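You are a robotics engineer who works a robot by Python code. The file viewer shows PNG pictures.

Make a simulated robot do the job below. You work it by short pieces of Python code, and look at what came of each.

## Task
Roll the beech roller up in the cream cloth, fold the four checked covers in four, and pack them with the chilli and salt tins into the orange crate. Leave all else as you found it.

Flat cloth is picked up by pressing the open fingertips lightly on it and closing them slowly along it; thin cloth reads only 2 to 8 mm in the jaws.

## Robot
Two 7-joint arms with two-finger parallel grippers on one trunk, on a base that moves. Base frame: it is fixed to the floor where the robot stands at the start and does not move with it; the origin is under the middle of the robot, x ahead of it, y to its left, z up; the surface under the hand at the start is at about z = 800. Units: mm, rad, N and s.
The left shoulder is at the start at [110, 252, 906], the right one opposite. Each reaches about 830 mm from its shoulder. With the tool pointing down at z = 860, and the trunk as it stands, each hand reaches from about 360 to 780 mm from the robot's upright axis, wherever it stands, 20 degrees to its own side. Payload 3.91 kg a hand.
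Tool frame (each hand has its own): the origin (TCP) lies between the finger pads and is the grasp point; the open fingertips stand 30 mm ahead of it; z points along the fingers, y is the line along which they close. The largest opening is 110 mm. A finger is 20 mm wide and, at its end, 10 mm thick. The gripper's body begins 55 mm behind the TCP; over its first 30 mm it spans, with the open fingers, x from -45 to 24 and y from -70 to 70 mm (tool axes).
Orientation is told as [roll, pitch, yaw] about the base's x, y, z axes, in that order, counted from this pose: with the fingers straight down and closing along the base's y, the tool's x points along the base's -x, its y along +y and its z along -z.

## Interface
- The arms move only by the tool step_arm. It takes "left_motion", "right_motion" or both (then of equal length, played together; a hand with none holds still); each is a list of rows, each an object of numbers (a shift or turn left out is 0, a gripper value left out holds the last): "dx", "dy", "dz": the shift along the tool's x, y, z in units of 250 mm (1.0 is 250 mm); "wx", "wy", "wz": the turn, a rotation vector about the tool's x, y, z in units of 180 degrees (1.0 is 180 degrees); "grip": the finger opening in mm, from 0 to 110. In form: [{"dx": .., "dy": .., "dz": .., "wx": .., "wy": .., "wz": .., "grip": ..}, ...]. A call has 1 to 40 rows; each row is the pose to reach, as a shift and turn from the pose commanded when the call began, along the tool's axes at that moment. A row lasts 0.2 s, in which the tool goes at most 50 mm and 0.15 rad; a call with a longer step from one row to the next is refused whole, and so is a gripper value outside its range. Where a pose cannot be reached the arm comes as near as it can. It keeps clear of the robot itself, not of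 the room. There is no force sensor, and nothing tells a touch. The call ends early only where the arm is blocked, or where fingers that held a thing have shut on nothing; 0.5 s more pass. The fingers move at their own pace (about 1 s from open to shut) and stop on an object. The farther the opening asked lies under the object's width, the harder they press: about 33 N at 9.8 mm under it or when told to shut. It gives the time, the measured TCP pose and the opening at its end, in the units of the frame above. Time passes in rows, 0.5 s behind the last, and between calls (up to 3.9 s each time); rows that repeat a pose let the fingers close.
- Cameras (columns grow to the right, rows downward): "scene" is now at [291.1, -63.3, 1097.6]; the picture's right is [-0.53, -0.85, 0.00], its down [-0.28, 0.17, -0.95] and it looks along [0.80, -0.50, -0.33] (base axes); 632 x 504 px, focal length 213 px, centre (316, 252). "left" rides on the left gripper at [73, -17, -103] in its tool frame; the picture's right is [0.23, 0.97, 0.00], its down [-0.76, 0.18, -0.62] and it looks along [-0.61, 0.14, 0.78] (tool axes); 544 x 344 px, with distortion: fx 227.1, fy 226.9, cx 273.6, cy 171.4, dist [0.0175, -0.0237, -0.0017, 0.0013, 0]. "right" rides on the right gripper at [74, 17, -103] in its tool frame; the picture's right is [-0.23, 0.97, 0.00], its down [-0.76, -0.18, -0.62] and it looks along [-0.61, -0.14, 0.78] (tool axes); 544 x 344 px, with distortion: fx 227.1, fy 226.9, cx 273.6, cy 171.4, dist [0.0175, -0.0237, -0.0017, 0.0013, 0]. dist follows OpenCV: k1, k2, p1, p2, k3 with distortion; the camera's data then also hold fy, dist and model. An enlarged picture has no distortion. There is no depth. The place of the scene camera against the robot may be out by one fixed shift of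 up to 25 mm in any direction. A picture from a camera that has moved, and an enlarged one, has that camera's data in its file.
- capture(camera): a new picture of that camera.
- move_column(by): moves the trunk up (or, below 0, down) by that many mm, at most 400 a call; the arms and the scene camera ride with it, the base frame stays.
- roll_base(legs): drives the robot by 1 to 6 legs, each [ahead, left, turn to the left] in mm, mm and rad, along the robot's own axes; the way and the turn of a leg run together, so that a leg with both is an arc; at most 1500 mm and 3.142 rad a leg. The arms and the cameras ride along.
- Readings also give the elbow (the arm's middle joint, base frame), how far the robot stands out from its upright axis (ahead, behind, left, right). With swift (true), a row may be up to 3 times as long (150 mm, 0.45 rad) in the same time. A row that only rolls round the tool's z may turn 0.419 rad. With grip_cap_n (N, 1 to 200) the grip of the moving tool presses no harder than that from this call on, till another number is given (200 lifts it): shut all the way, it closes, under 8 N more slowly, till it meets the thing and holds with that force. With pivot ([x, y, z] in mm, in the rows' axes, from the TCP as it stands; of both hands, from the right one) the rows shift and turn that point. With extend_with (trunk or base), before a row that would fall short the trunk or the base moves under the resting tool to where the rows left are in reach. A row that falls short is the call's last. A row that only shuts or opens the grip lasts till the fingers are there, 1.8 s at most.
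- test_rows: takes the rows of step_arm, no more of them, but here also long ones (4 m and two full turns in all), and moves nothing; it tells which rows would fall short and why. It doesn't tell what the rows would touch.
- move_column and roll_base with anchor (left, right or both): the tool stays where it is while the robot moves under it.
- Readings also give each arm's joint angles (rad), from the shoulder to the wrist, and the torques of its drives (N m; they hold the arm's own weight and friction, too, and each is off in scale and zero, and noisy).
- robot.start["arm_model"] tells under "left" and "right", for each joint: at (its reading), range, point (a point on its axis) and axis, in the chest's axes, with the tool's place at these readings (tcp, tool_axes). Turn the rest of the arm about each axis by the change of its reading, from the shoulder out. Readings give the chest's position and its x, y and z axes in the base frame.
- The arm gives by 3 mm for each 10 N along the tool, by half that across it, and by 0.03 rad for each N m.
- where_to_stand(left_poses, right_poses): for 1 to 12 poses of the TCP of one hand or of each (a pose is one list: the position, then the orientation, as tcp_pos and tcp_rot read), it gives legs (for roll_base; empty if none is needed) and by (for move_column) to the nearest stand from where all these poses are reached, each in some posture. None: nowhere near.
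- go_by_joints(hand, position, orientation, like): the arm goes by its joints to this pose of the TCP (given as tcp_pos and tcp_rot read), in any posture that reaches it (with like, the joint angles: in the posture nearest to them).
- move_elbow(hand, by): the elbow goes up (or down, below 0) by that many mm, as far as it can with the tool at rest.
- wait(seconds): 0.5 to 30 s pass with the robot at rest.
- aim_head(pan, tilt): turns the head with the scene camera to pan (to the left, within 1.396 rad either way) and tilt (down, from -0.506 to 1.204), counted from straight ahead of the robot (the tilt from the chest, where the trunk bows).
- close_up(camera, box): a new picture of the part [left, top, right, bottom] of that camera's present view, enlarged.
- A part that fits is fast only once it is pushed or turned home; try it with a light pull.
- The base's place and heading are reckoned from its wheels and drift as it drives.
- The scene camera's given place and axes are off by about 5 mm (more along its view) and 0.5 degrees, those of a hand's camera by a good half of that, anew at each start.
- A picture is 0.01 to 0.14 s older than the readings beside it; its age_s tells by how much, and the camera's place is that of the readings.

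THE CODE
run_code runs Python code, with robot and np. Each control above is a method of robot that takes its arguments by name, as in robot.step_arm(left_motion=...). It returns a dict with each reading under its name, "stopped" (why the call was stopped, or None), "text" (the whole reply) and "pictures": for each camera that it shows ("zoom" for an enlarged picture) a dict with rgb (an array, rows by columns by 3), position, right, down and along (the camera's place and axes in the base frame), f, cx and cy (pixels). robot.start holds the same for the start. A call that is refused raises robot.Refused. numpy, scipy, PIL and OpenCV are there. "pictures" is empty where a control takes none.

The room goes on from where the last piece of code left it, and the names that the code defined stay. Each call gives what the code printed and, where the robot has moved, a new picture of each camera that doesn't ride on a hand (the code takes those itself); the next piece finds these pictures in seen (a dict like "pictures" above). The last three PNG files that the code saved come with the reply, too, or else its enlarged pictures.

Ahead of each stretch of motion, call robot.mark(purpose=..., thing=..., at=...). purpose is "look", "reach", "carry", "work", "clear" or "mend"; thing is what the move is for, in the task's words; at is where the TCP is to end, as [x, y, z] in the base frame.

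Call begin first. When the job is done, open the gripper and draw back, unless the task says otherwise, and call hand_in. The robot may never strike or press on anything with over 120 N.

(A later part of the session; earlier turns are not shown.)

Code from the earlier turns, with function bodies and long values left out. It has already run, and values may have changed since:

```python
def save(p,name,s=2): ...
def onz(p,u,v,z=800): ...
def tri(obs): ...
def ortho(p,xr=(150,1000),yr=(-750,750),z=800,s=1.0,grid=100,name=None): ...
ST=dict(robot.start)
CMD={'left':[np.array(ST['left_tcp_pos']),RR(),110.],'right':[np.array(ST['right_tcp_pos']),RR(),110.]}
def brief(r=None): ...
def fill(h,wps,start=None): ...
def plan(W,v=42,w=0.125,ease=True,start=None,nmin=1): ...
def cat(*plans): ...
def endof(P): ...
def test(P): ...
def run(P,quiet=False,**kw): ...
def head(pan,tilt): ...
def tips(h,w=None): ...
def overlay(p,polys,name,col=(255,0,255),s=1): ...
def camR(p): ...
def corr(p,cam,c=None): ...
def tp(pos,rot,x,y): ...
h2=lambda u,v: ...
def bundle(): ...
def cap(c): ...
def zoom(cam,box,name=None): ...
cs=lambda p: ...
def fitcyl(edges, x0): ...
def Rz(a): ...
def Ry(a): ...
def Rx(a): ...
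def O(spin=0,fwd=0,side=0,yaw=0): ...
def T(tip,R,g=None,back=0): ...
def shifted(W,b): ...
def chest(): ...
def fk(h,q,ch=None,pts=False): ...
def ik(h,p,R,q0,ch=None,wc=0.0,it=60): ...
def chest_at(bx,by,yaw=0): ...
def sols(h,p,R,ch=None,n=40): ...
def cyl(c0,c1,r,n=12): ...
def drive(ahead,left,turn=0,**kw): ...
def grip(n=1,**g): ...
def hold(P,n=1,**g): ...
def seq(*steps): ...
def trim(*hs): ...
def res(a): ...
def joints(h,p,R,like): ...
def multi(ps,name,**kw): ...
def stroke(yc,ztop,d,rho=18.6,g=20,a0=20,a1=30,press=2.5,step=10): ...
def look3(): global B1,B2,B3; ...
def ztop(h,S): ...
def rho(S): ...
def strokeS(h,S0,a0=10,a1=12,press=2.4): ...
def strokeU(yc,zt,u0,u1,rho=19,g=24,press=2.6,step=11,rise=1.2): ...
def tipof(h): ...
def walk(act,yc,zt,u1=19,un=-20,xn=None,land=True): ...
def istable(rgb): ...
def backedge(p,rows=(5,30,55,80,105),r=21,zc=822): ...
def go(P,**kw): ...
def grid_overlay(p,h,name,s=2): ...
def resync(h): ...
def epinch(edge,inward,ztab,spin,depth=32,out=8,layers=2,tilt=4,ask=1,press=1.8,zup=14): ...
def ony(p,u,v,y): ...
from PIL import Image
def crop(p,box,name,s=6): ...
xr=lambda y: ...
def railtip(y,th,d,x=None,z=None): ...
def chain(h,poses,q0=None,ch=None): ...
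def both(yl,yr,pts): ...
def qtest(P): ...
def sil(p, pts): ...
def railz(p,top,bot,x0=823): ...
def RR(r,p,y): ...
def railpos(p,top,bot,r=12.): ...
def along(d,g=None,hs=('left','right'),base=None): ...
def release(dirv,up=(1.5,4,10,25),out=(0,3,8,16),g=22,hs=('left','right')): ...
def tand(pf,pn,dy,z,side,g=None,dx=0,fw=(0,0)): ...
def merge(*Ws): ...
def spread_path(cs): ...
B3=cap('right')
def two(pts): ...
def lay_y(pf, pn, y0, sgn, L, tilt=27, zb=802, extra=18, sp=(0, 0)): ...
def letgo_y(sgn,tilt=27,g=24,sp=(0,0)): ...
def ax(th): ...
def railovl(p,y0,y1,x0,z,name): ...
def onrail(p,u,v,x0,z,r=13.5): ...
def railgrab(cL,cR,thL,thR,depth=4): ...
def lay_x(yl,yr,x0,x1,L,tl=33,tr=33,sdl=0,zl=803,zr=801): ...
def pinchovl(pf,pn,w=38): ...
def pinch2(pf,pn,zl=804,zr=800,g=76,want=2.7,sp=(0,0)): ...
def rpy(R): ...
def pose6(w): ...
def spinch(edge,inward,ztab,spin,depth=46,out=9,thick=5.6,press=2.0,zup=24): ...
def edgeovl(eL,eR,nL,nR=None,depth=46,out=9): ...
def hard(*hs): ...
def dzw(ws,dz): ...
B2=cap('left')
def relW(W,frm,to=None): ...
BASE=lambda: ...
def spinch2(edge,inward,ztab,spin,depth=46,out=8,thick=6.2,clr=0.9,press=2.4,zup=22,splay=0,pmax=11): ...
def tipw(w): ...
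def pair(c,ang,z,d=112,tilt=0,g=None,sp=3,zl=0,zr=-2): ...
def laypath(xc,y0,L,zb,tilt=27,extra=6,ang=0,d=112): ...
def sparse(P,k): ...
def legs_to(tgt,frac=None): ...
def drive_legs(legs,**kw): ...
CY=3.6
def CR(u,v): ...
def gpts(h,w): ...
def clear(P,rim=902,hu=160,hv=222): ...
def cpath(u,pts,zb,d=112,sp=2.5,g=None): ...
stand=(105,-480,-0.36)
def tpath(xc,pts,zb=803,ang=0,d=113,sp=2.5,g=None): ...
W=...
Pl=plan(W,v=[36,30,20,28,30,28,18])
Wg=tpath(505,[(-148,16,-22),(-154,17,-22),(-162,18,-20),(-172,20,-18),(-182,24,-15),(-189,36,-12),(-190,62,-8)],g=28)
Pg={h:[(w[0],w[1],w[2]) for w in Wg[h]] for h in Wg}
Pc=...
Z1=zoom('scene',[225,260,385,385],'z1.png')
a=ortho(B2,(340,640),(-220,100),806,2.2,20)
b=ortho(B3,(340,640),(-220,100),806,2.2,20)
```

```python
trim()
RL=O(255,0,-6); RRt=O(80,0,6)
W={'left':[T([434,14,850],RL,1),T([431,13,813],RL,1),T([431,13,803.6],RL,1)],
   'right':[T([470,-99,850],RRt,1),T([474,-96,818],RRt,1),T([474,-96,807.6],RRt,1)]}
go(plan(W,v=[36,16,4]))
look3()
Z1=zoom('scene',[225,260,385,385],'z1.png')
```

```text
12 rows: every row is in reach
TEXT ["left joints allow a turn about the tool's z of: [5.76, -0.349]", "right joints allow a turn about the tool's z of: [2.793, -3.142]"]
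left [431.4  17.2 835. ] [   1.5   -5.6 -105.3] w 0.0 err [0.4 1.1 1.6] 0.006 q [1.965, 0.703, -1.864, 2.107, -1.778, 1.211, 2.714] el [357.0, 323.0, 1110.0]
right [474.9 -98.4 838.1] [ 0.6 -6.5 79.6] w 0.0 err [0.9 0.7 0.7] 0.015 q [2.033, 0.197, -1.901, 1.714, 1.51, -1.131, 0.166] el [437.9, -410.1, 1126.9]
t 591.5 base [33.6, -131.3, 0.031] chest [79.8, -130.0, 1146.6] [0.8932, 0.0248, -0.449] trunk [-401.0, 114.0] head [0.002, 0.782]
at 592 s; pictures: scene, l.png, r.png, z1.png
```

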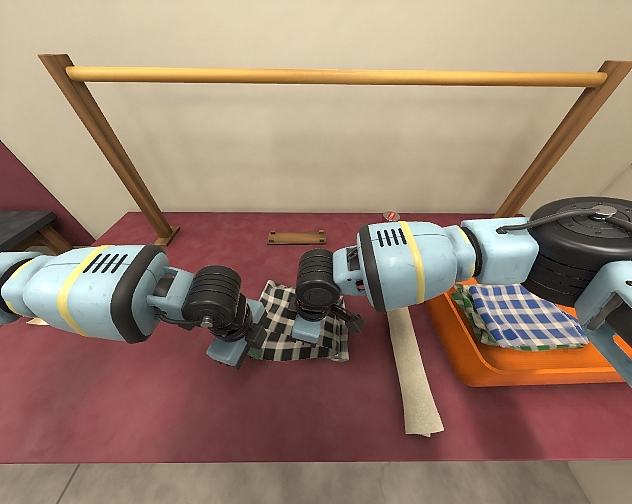

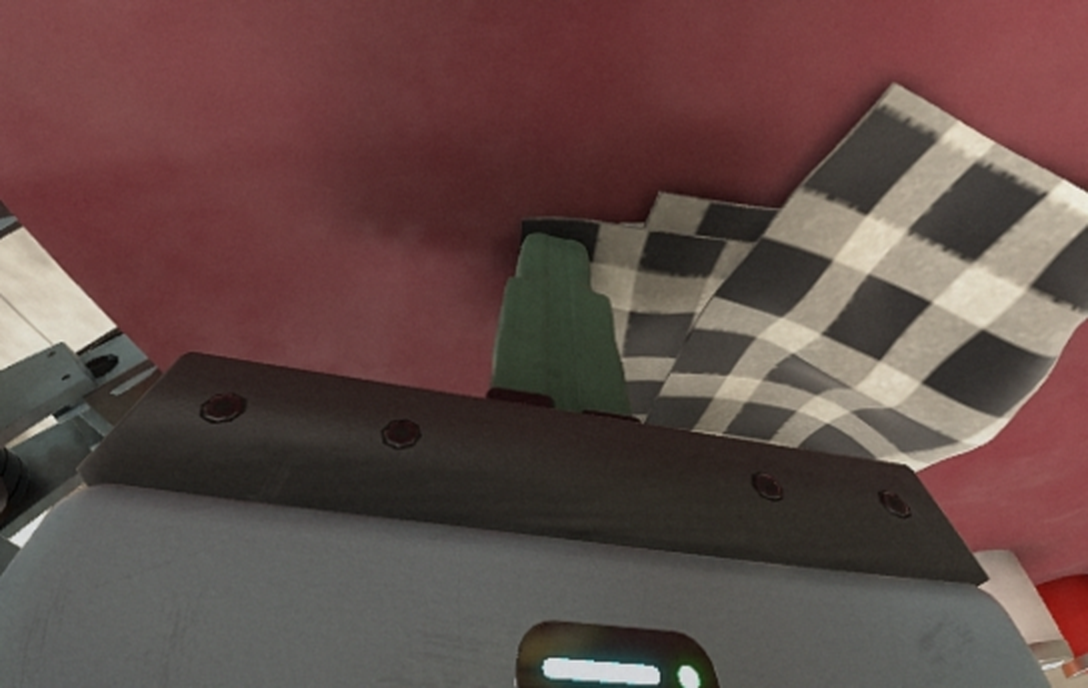

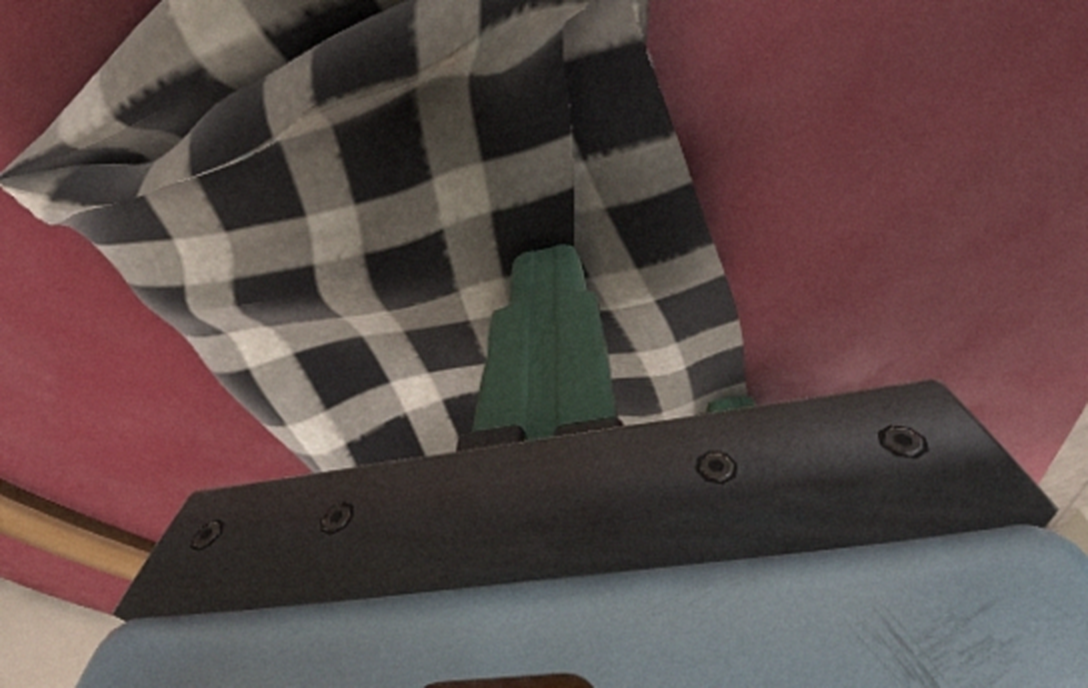

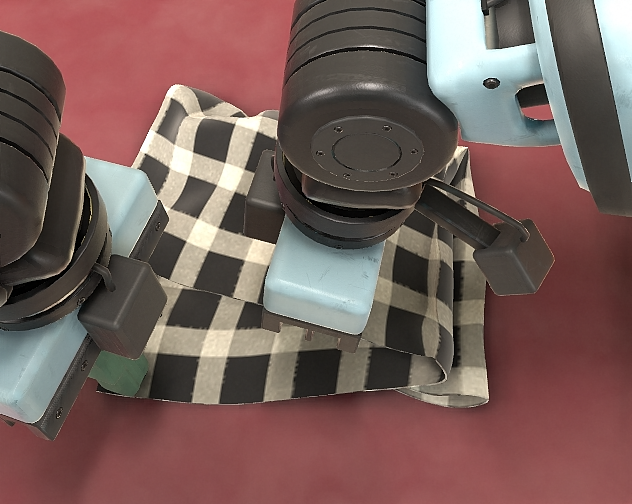

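```python
W={'left':[T([431,13,802.0],RL,1),T([431,13,802.0],RL,1)],'right':[T([474,-97,807.0],RRt,1),T([467,-142,807.0],O(86,0,6),1)]}
go(plan(W,v=[2,7]))
look3()
Z1=zoom('scene',[225,260,385,385],'z1.png')
```

```text
9 rows: every row is in reach
TEXT ["left joints allow a turn about the tool's z of: [5.76, -0.349]", "right joints allow a turn about the tool's z of: [2.967, -2.967]"]
left [431.4  17.2 834.9] [   1.5   -5.5 -105.3] w 0.0 err [0.4 1.1 3.1] 0.007 q [1.965, 0.703, -1.862, 2.107, -1.778, 1.213, 2.714] el [357.0, 323.0, 1109.0]
right [ 468.  -144.   837.1] [-0.2 -6.9 85.6] w 0.0 err [1.  1.1 0.3] 0.020 q [2.058, 0.332, -1.936, 1.845, 1.478, -1.101, 0.065] el [430.8, -454.1, 1133.0]
t 593.7 base [33.6, -131.3, 0.031] chest [79.7, -130.1, 1146.2] [0.893, 0.0249, -0.4494] trunk [-401.0, 114.0] head [0.002, 0.782]
at 594 s; pictures: scene, l.png, r.png, z1.png
```

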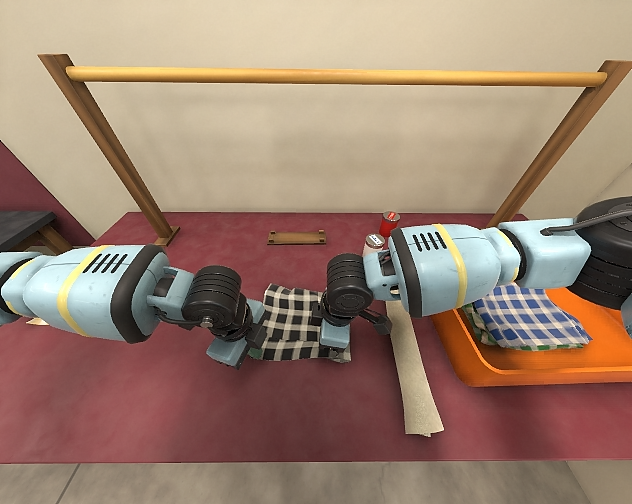

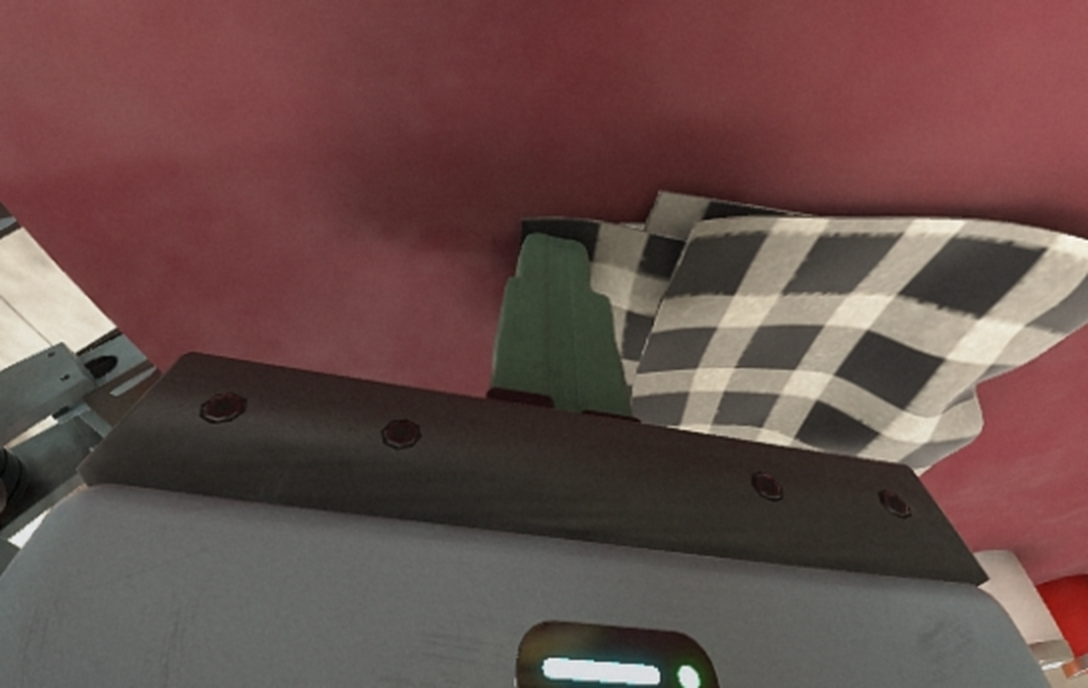

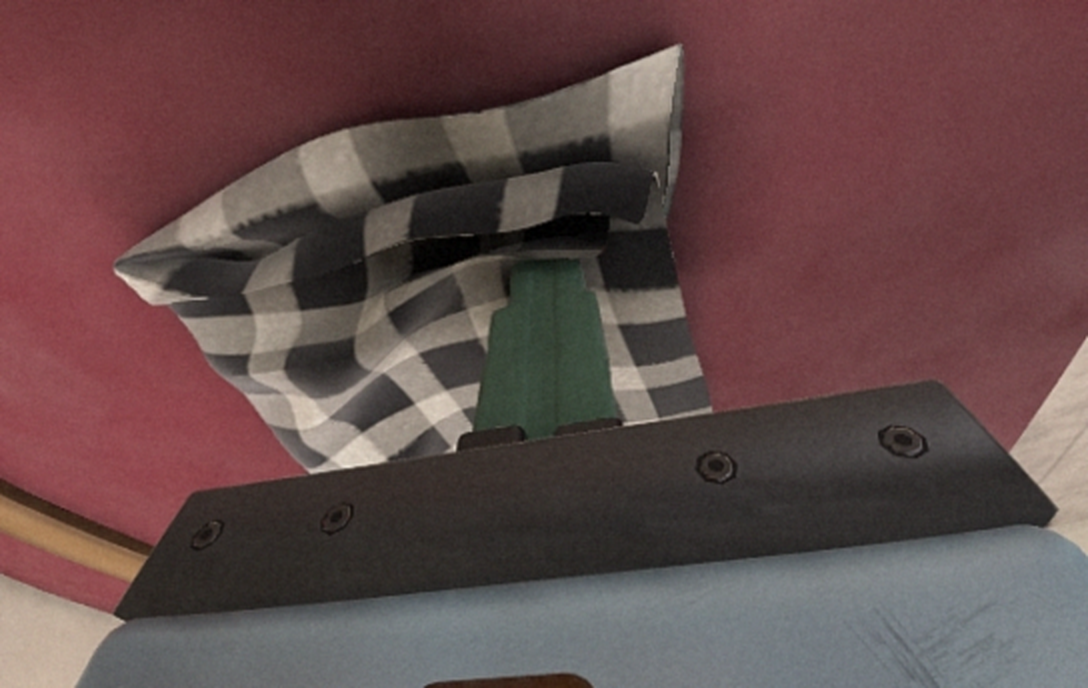

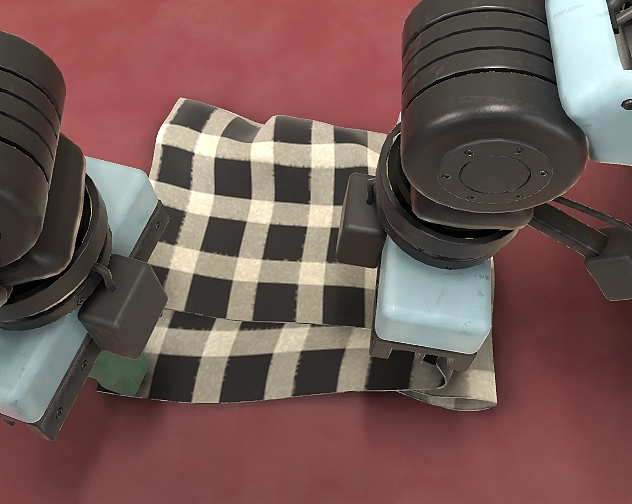

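```python
Z2=zoom('right',[230,10,370,150],'z2.png')
Z1=zoom('scene',[318,335,360,370],'z1.png')
print(onz(B2,695/2,222/2,810),onz(B2,658/2,192/2,804),onz(B2,522/2,218/2,805))
print(onz(B3,682/2,45/2,806),onz(B3,115/2,265/2,808))
```

```text
[474.4  30.4 810. ] [464.1  37.  804. ] [424.6  31.3 805. ]
[ 419.8 -189.2  806. ] [ 590.9 -185.4  808. ]
at 594 s; pictures: z2.png, z1.png
```

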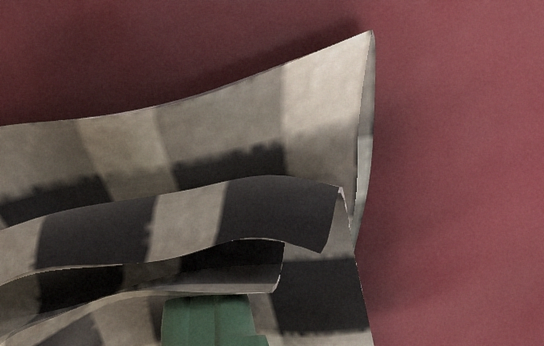

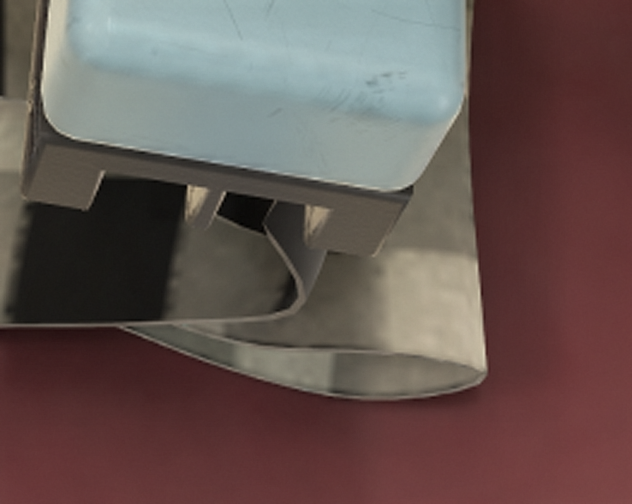

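```python
go(plan({'right':[T([445,-143,806.5],O(92,0,6),1)]},v=6))
B2=cap('left'); save(B2,'l.png'); B3=cap('right'); save(B3,'r.png')
Z1=zoom('scene',[225,260,385,385],'z1.png')
```

```text
5 rows: every row is in reach
TEXT ["right joints allow a turn about the tool's z of: [2.967, -2.967]"]
left [431.4  17.1 834.9] [   1.5   -5.5 -105.3] w 0.0 err [0.4 1.  3.1] 0.007 q [1.963, 0.702, -1.864, 2.105, -1.78, 1.211, 2.712] el [356.9, 323.0, 1110.1]
right [ 445.7 -145.2  837.1] [-1.  -6.6 91.6] w 0.0 err [0.7 0.9 0.8] 0.020 q [2.073, 0.33, -1.962, 1.922, 1.447, -1.089, 0.044] el [431.1, -454.0, 1139.1]
t 595.0 base [33.6, -131.3, 0.031] chest [79.5, -130.0, 1147.0] [0.8936, 0.0248, -0.4482] trunk [-401.0, 114.0] head [0.002, 0.782]
at 595 s; pictures: scene, l.png, r.png, z1.png
```

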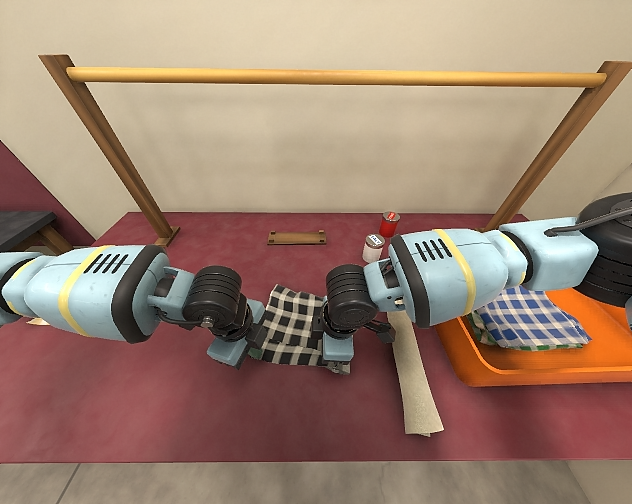

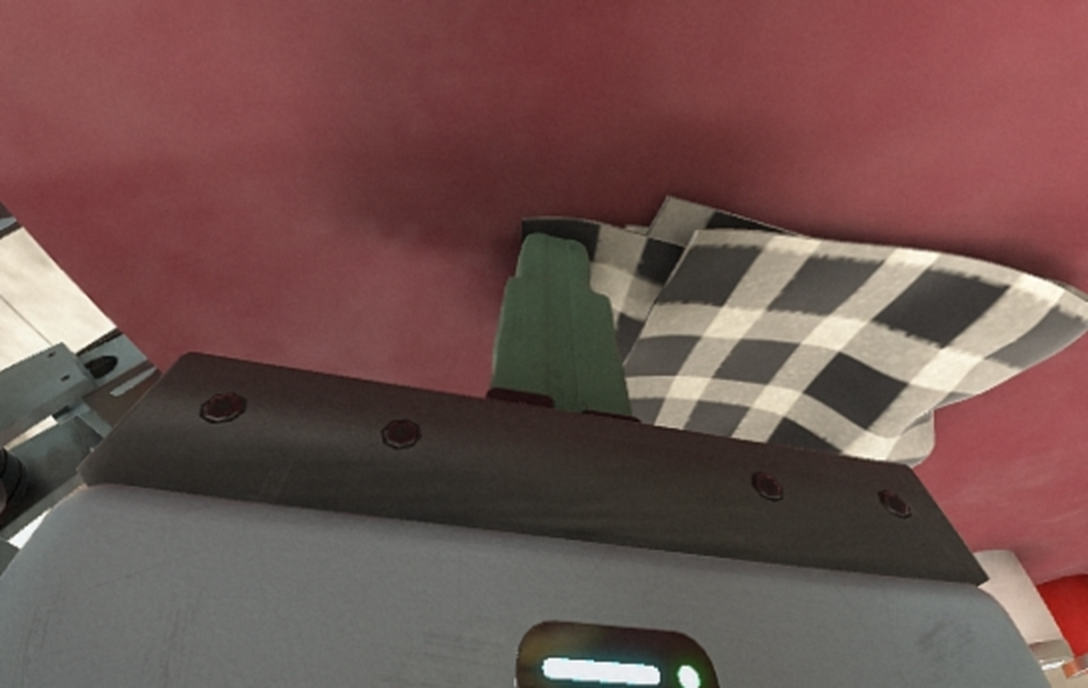

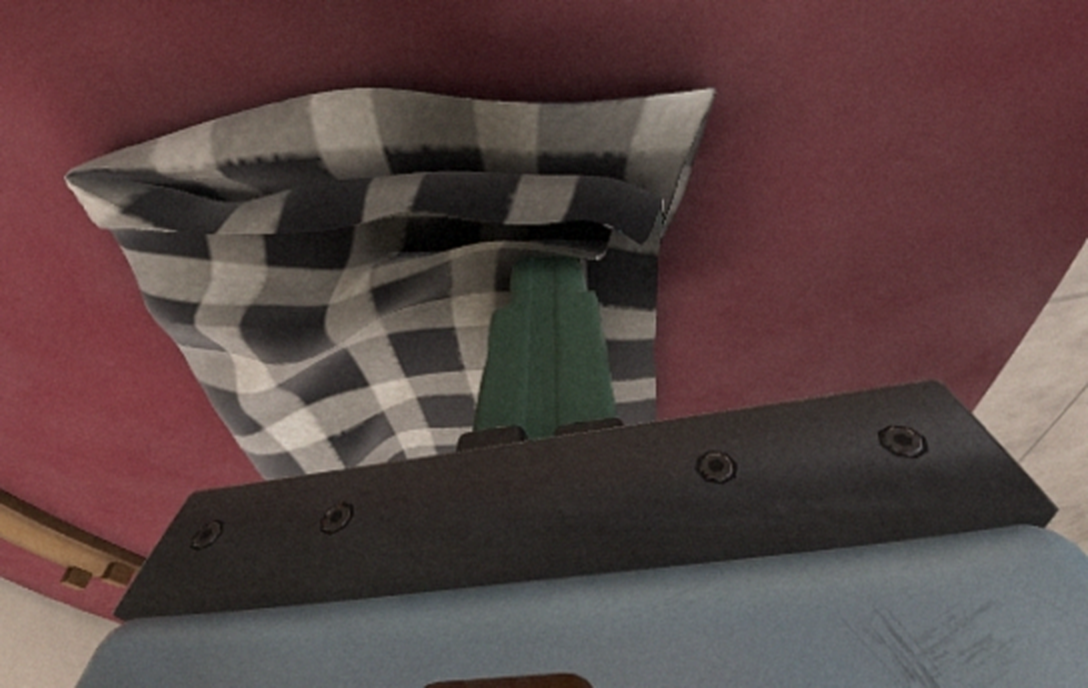

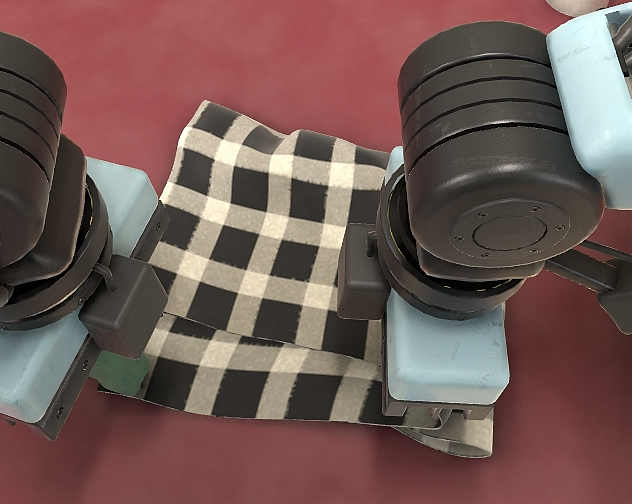

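```python
RRt=O(85,0,6)
go(plan({'right':[T([446,-146,815],O(90,0,6),1),T([448,-168,820],RRt,1),T([448,-190,818],RRt,1),T([446,-212,816],RRt,1),T([446,-222,835],RRt,1),T([446,-200,880],O(75,0,4),1)]},v=[7,11,11,11,20,30]))
B2=cap('left'); save(B2,'l.png'); B3=cap('right'); save(B3,'r.png')
Z1=zoom('scene',[225,260,385,385],'z1.png')
ortho(Z1,(360,640),(-240,80),806,2.6,20,'o.png');
```

```text
12 rows: every row is in reach
TEXT ["right joints allow a turn about the tool's z of: [2.793, -3.142]"]
left [431.5  17.  834.9] [   1.5   -5.5 -105.3] w 0.0 err [0.5 0.9 3.1] 0.007 q [1.965, 0.702, -1.862, 2.107, -1.778, 1.213, 2.714] el [357.0, 323.0, 1109.1]
right [ 445.5 -201.7  909.1] [ 0.6 -4.5 74.5] w 0.0 err [-0.5  0.4 -0.8] 0.016 q [2.218, 0.513, -1.895, 2.07, 1.59, -1.213, 0.258] el [408.9, -511.0, 1183.0]
t 597.9 base [33.6, -131.3, 0.031] chest [79.7, -130.1, 1146.3] [0.893, 0.0248, -0.4493] trunk [-401.0, 114.0] head [0.002, 0.782]
at 598 s; pictures: scene, r.png, z1.png, o.png
```

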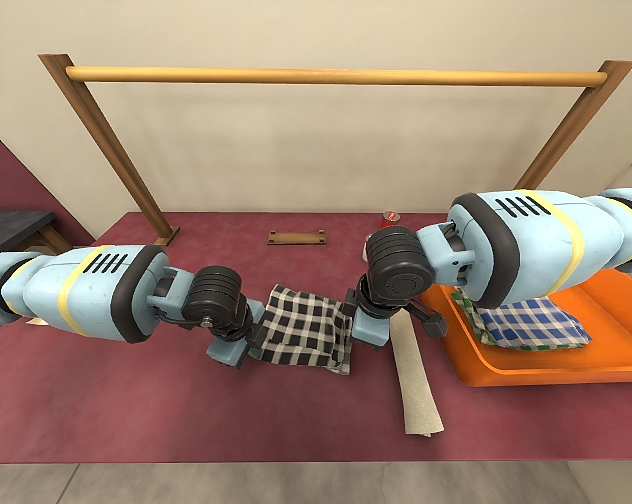

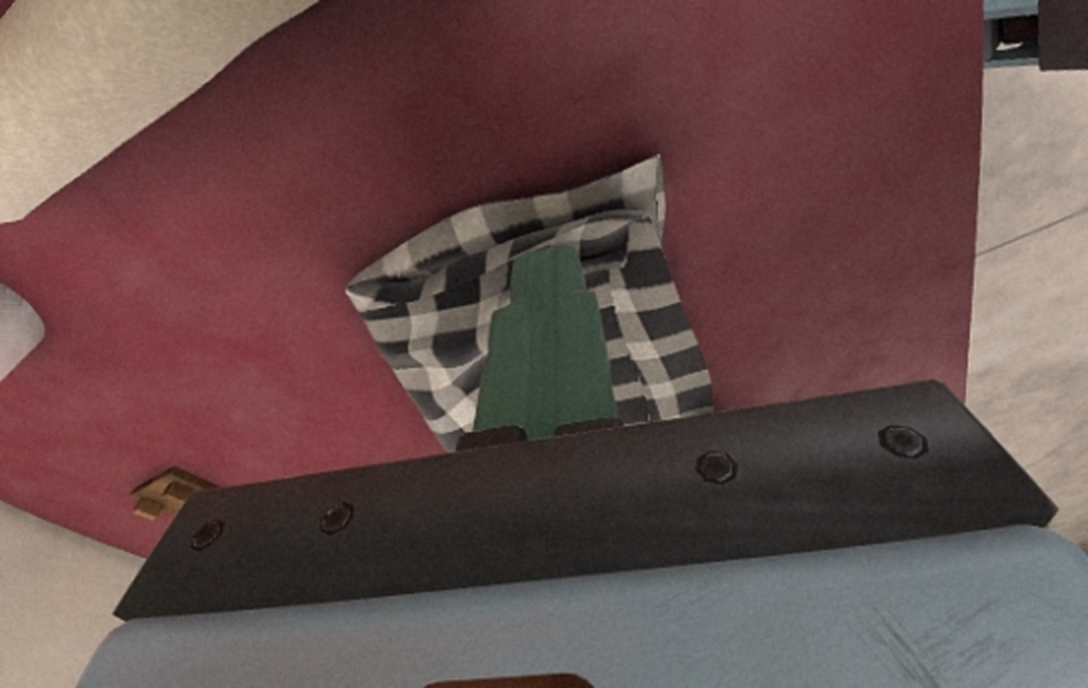

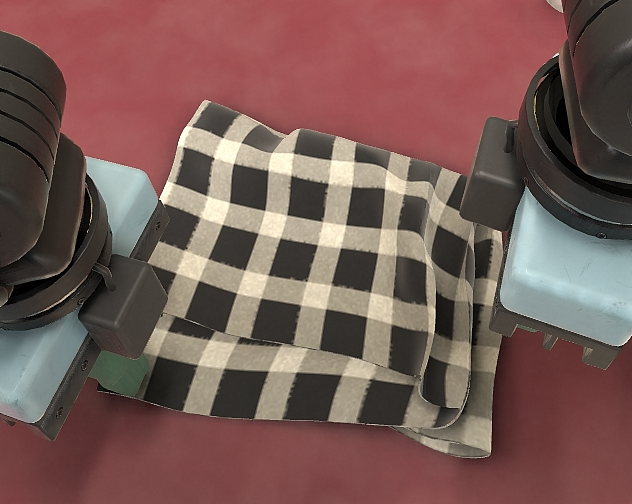

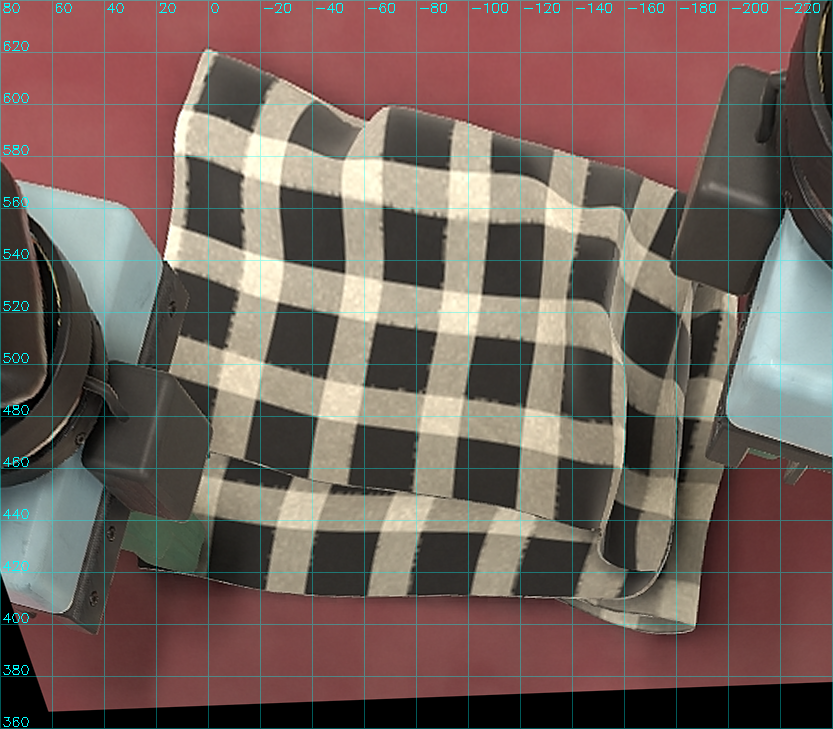

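```python
robot.mark(purpose='reach',thing='black checked cover',at=[535,10,835])
W={'left':[T([432,15,830],O(255,0,-6),1),T([520,45,880],O(215,0,-4),30),T([592,12,865],O(180,2.7,-4),55)],
   'right':[T([446,-195,884],O(70,0,3),4),T([455,-100,890],O(30,0,0),30),T([478,20,865],O(0,-2.7,-4),55)]}
W['left'][-1]=pair((535,16),-5,865,113,tilt=4,g=55,sp=2.7)['left'][0]; W['right'][-1]=pair((535,16),-5,865,113,tilt=4,g=55,sp=2.7)['right'][0]
go(plan(W,v=[25,42,42]))
look3()
a=ortho(B2,(400,650),(-90,90),806,3.2,20); b=ortho(B3,(400,650),(-90,90),806,3.2,20)
Image.fromarray(np.hstack([a,b])).save('o.png')
```

```text
14 rows: every row is in reach
TEXT ["left joints allow a turn about the tool's z of: [3.84, -2.094]", "right joints allow a turn about the tool's z of: [1.396, -4.538]"]
left [593.2  13.6 893.9] [  3.9  -3.  174.7] w 56.0 err [ 0.3  0.6 -1. ] 0.006 q [2.037, 0.456, -1.733, 1.419, -1.461, 1.396, 0.827] el [398.9, 250.8, 1131.8]
right [479.1  23.7 894.9] [-3.2 -3.1 -5.4] w 53.6 err [1.6 0.6 2. ] 0.019 q [1.939, -0.227, -1.62, 1.239, 1.435, -1.571, 1.597] el [417.9, -269.1, 1104.2]
t 602.0 base [33.6, -131.3, 0.031] chest [80.3, -130.0, 1145.9] [0.8925, 0.0248, -0.4504] trunk [-401.0, 114.0] head [0.002, 0.782]
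at 602 s; pictures: scene, l.png, r.png, o.png
```

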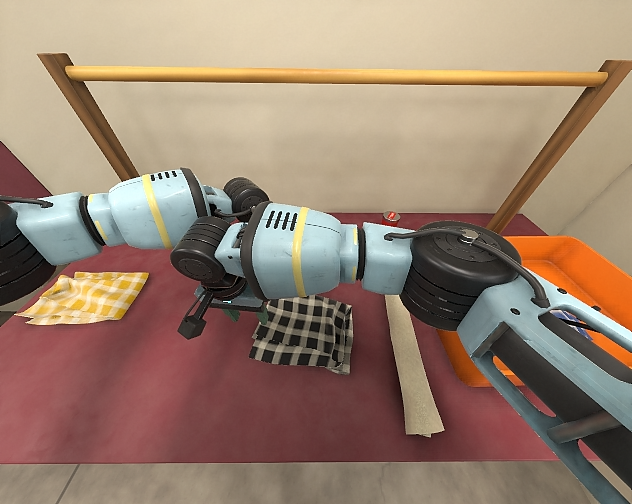

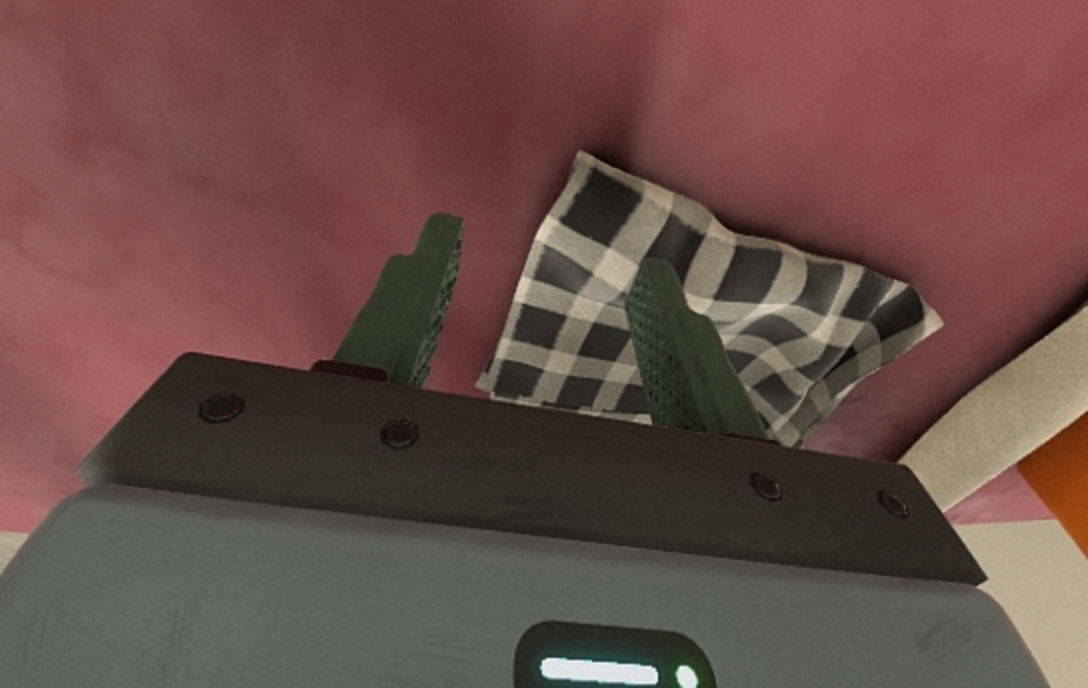

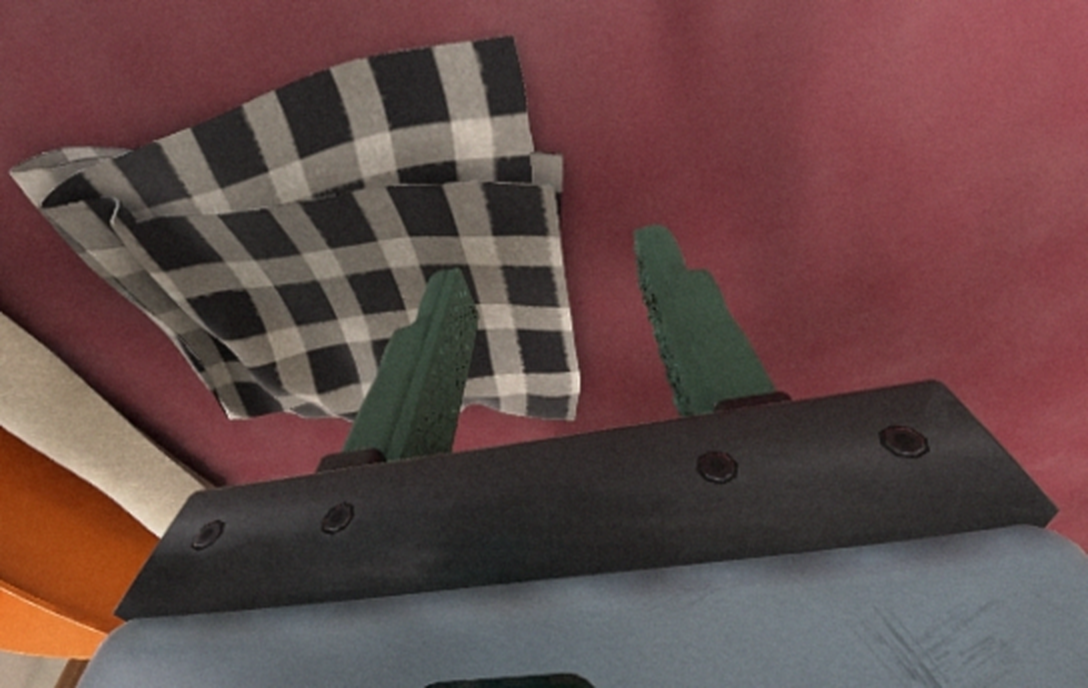

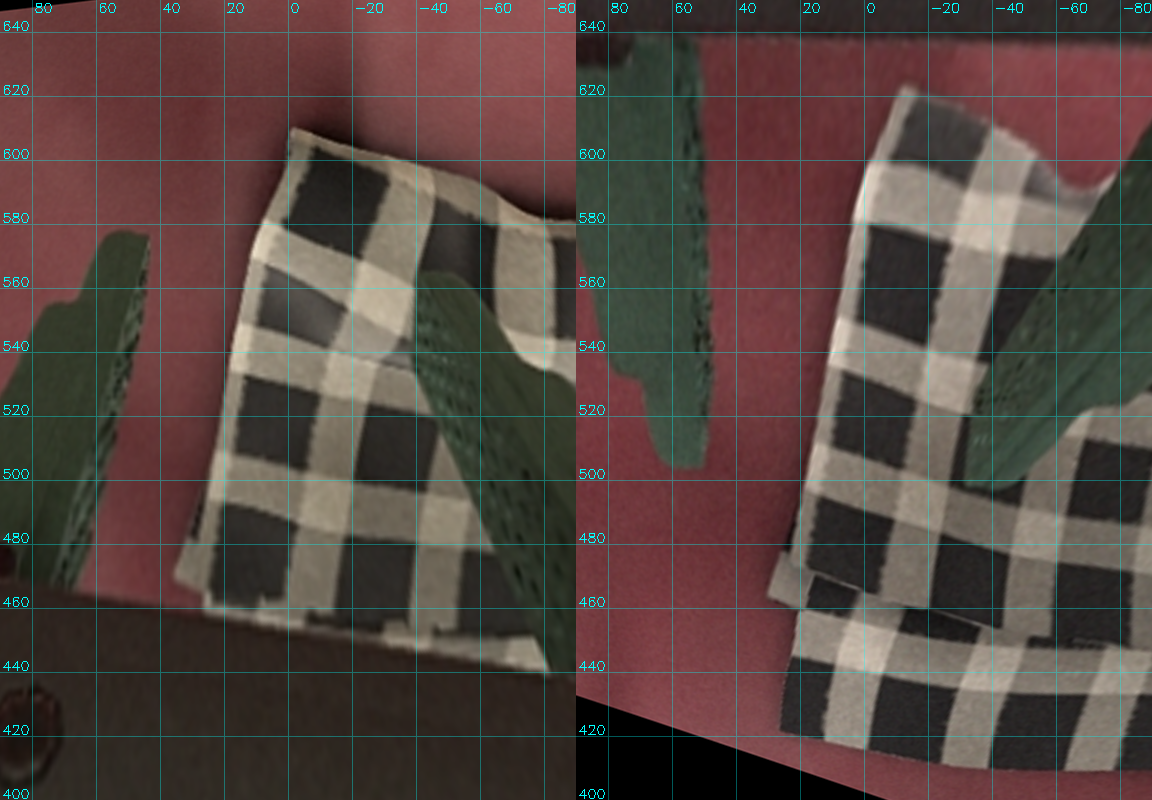

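```python
trim()
a_=-10; nb=(np.cos(np.radians(a_-90)),np.sin(np.radians(a_-90)))
for sl in (2.7,3.5,4.5):
    apL,clL=spinch2((583,8),nb,803.3,180+a_,depth=45,out=9,clr=0.4,splay=sl)
    apR,clR=spinch2((477,28),nb,801.0,a_,depth=46,out=8,clr=0.4,splay=-sl)
    P=plan({'left':apL,'right':apR},v=[30,12,4])
    t=qtest(cat(P,{'left':clL,'right':clR})); print(sl,(apL[-1][1][:,2]*100).round(),(apR[-1][1][:,2]*100).round(),len(clL),len(clR),t)
    if 'short' not in t: break
```

```text
2.7 [  3. -10. -99.] [ -6.  -8. -99.] 10 10 left hand would fall short: row 1, 2, 3, 4, 5, 6, 7, 8, 9, 10, 11, 12, 13, 14 (row 1: the arm would meet the other arm; short by 7.0 mm and 0.017 rad; the last pose is in reach with the trunk moved by -100.0 mm; with extend_with the robot looks for a place from which the rows are in reach)
3.5 [  4. -10. -99.] [ -8.  -8. -99.] 10 10 left hand would fall short: row 1, 2 (row 1: the arm would meet the other arm; short by 8.0 mm and 0.017 rad; the last pose is in reach with the trunk moved by -100.0 mm; with extend_with the robot looks for a place from which the rows are in reach)
right hand would fall short: row 2 (row 2: the arm would meet the other arm; sho
4.5 [  6. -11. -99.] [ -9.  -8. -99.] 10 10 every row is in reach
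at 602 s; pictures: scene
```

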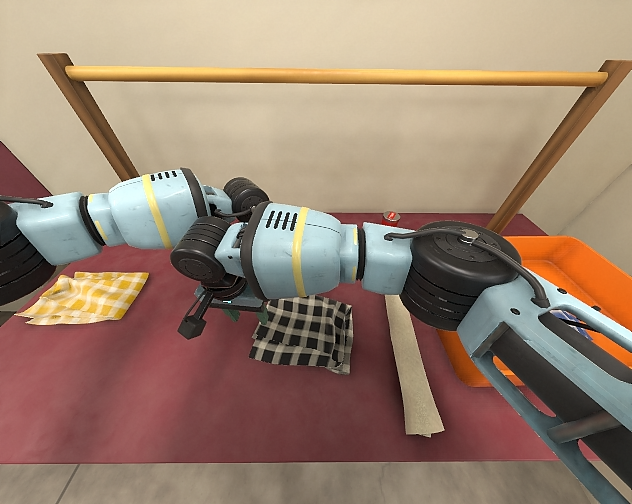

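```python
for sl in (3.5,4.5):
    apL,clL=spinch2((583,8),nb,803.3,180+a_,depth=45,out=9,clr=0.4,splay=-sl)
    apR,clR=spinch2((477,28),nb,801.0,a_,depth=46,out=8,clr=0.4,splay=sl)
    P=plan({'left':apL,'right':apR},v=[30,12,4])
    t=qtest(cat(P,{'left':clL,'right':clR})); print(sl,(apL[-1][1][:,2]*100).round(),(apR[-1][1][:,2]*100).round(),len(clL),len(clR),t)
    if 'short' not in t: break
print(tipw(clL[-1]),tipw(clR[-1]),[ (w[0]-w[1][:,2]*190).round() for w in (apL[-1],apR[-1])])
if 'short' not in t:
    go(P); look3()
```

```text
3.5 [ -8.  -8. -99.] [  4. -10. -99.] 10 10 every row is in reach
[575.9 -32.4 808.6] [469.7 -13.4 806.3] [array([ 597.,    8., 1024.]), array([ 464.,   32., 1021.])]
6 rows: every row is in reach
TEXT ["left joints allow a turn about the tool's z of: [3.665, -2.269]", "right joints allow a turn about the tool's z of: [1.396, -4.712]"]
left [581.8  -8.5 838.1] [  5.   -3.4 169.4] w 53.0 err [-0.4 -1.2  3.3] 0.008 q [1.939, 0.405, -1.758, 1.389, -1.513, 1.316, 0.761] el [402.9, 235.0, 1099.9]
right [472.6  12.4 835. ] [ -4.4  -4.1 -10.1] w 53.2 err [0.2 0.  2.5] 0.021 q [1.838, -0.218, -1.693, 1.237, 1.349, -1.518, 1.691] el [414.1, -272.0, 1069.9]
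t 603.4 base [33.6, -131.3, 0.031] chest [79.3, -130.5, 1146.1] [0.8929, 0.0249, -0.4495] trunk [-401.0, 114.0] head [0.002, 0.782]
at 603 s; pictures: scene, l.png, r.png
```

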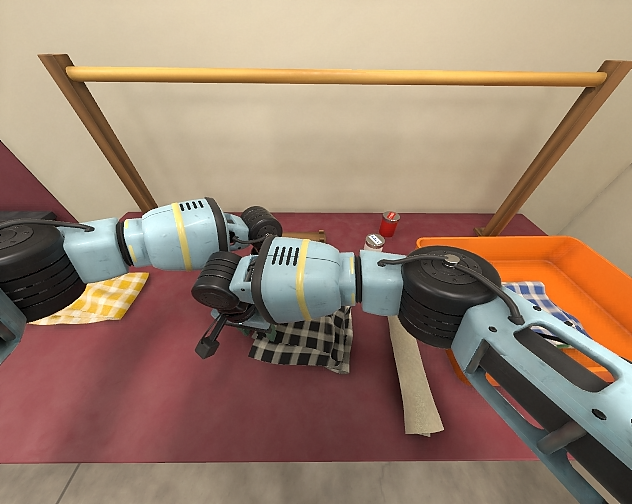

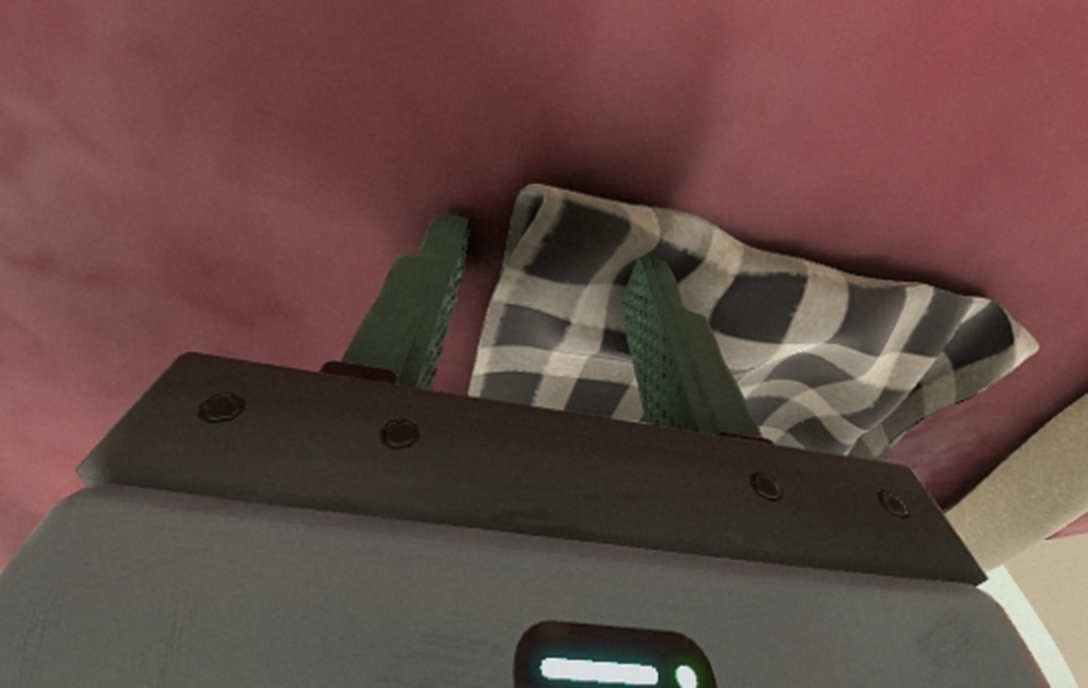

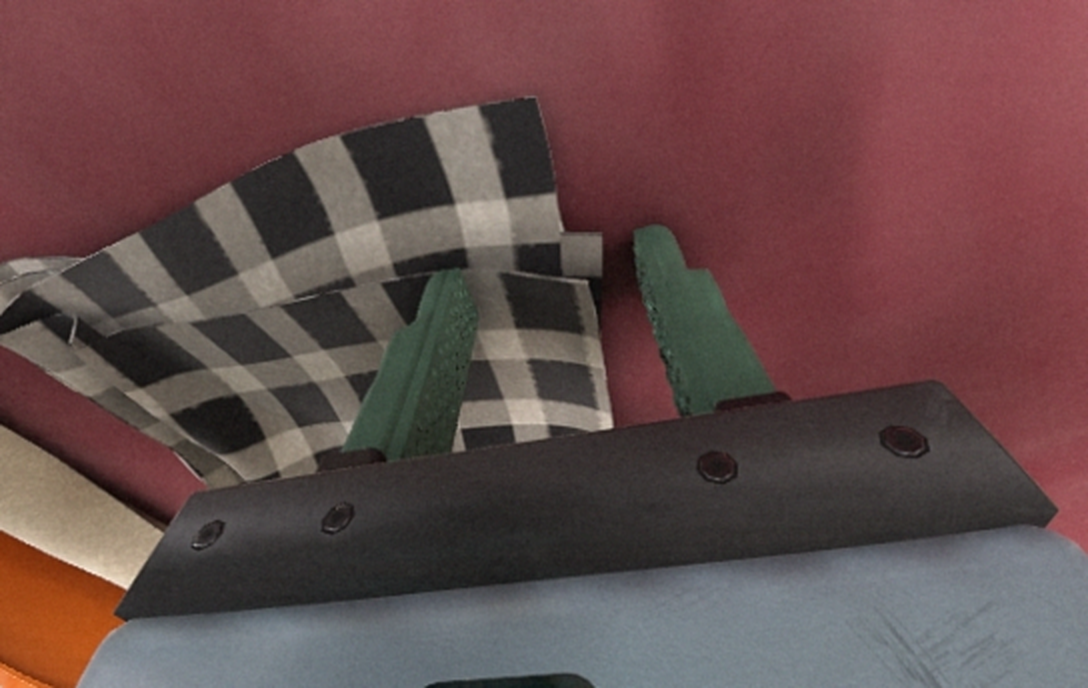

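```python
run({'left':dzw(clL,0.5),'right':dzw(clR,0.0)})
wl,wr=ST['left_gripper_width'],ST['right_gripper_width']
cb=(tipw(CMD['left'])+tipw(CMD['right']))[:2]/2; dv=tipw(CMD['left'])-tipw(CMD['right']); dK=np.linalg.norm(dv[:2]); aK=np.degrees(np.arctan2(dv[1],dv[0])); print(dK,aK)
if min(wl,wr)>3.2:
    robot.mark(purpose='carry',thing='black checked cover',at=[*CR(-25,90),875])
    go(plan(pair(cb+[-2,-10],aK,868,dK,tilt=7,sp=3.5),v=22))
look3()
Z1=zoom('left',[200,20,420,200],'z1.png'); Z2=zoom('right',[130,20,370,200],'z2.png')
```

```text
TEXT ["left joints allow a turn about the tool's z of: [3.665, -2.269]", "right joints allow a turn about the tool's z of: [1.571, -4.712]"]
left [577.6 -28.2 839. ] [ 10.9  -3.6 169. ] w 4.0 err [-1.1 -1.1  0.6] 0.007 q [1.918, 0.403, -1.733, 1.386, -1.452, 1.262, 0.735] el [403.3, 234.9, 1095.9]
right [469.7  -6.7 836.3] [-10.4  -3.9  -9.7] w 3.6 err [0.8 0.7 0.7] 0.014 q [1.859, -0.222, -1.726, 1.234, 1.396, -1.593, 1.686] el [414.0, -271.1, 1077.0]
t 605.8 base [33.6, -131.3, 0.031] chest [79.7, -130.0, 1146.6] [0.8933, 0.0248, -0.4488] trunk [-401.0, 114.0] head [0.002, 0.782]
107.86297373772386 -10.15375231328659
4 rows: every row is in reach
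TEXT ["left joints allow a turn about the tool's z of: [3.84, -2.443]", "right joints allow a turn about the tool's z of: [1.222, -4.712]"]
left [575.3 -40.1 896.8] [  6.9  -4.1 169.2] w 4.0 err [-1.  -1.  -0.9] 0.012 q [2.023, 0.37, -1.712, 1.421, -1.424, 1.384, 0.817] el [408.9, 223.9, 1129.1]
right [466.7 -20.3 895.3] [ -6.2  -4.1 -10.3] w 3.6 err [ 0.2 -0.9 -0.4] 0.020 q [1.936, -0.115, -1.623, 1.426, 1.426, -1.635, 1.758] el [427.9, -305.0, 1103.0]
t 607.0 base [33.6, -131.2, 0.031] chest [80.0, -130.0, 1146.6] [0.8932, 0.0248, -0.449] trunk [-401.0, 114.0] head [0.002, 0.782]
at 607 s; pictures: scene, r.png, z1.png, z2.png
```

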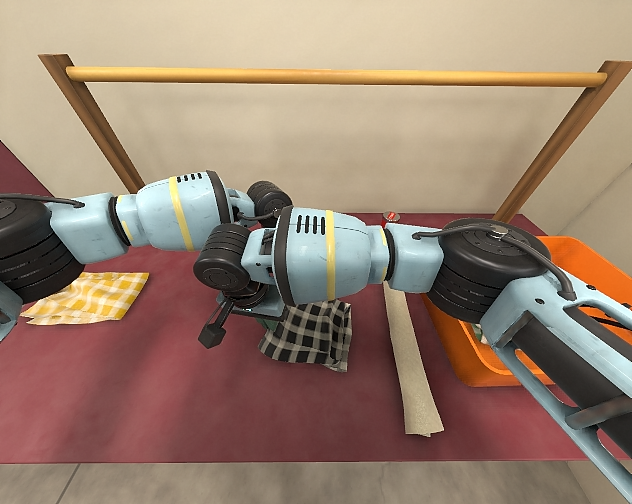

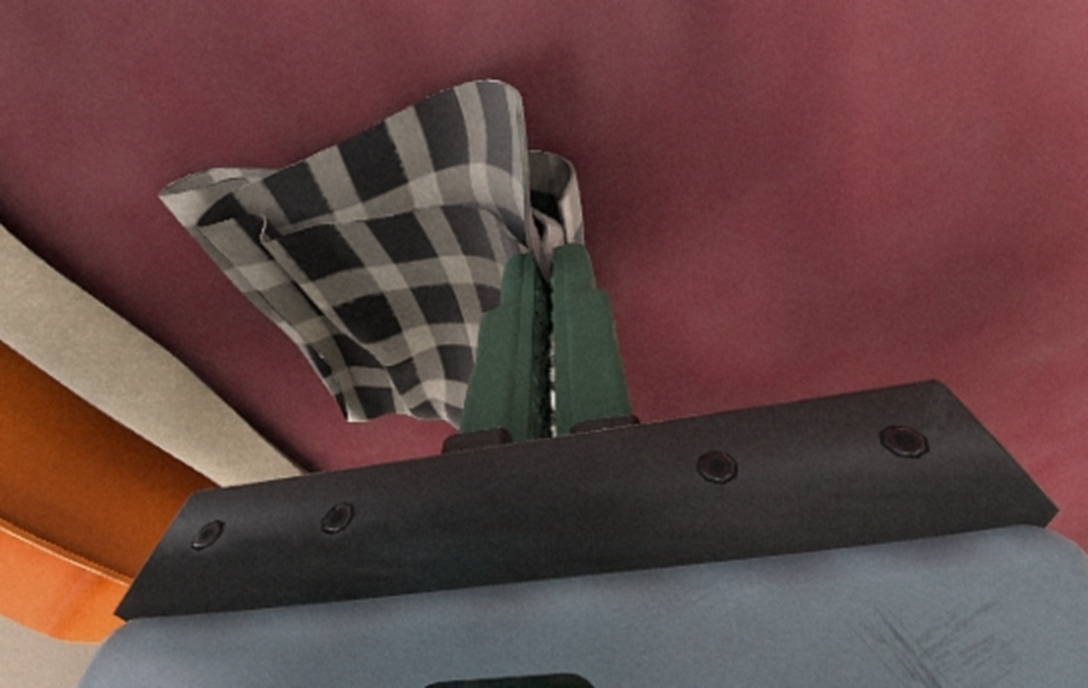

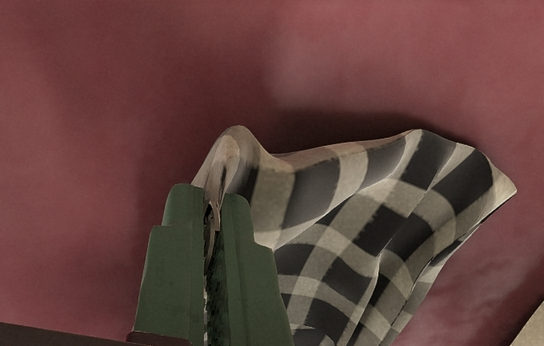

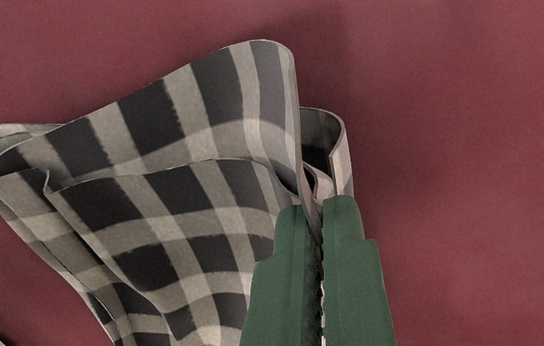

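```python
Wrel=relW(pair(CR(-25,-50),CY,1135,dK,tilt=6,sp=3.5),stand)
W1=merge(pair((520,-65),-6,950,dK,tilt=6,sp=3.5),pair((520,-112),4,1040,dK,tilt=5,sp=3.5),Wrel)
P1=plan(W1,v=34,w=0.11)
go(P1,quiet=True)
look3()
print(ST['left_gripper_width'],ST['right_gripper_width'])
Z1=zoom('scene',[290,170,420,345],'z1.png'); Z2=zoom('right',[215,0,335,160],'z2.png')
```

```text
11 rows: every row is in reach
4.0 3.6
at 612 s; pictures: scene, r.png, z1.png, z2.png
```

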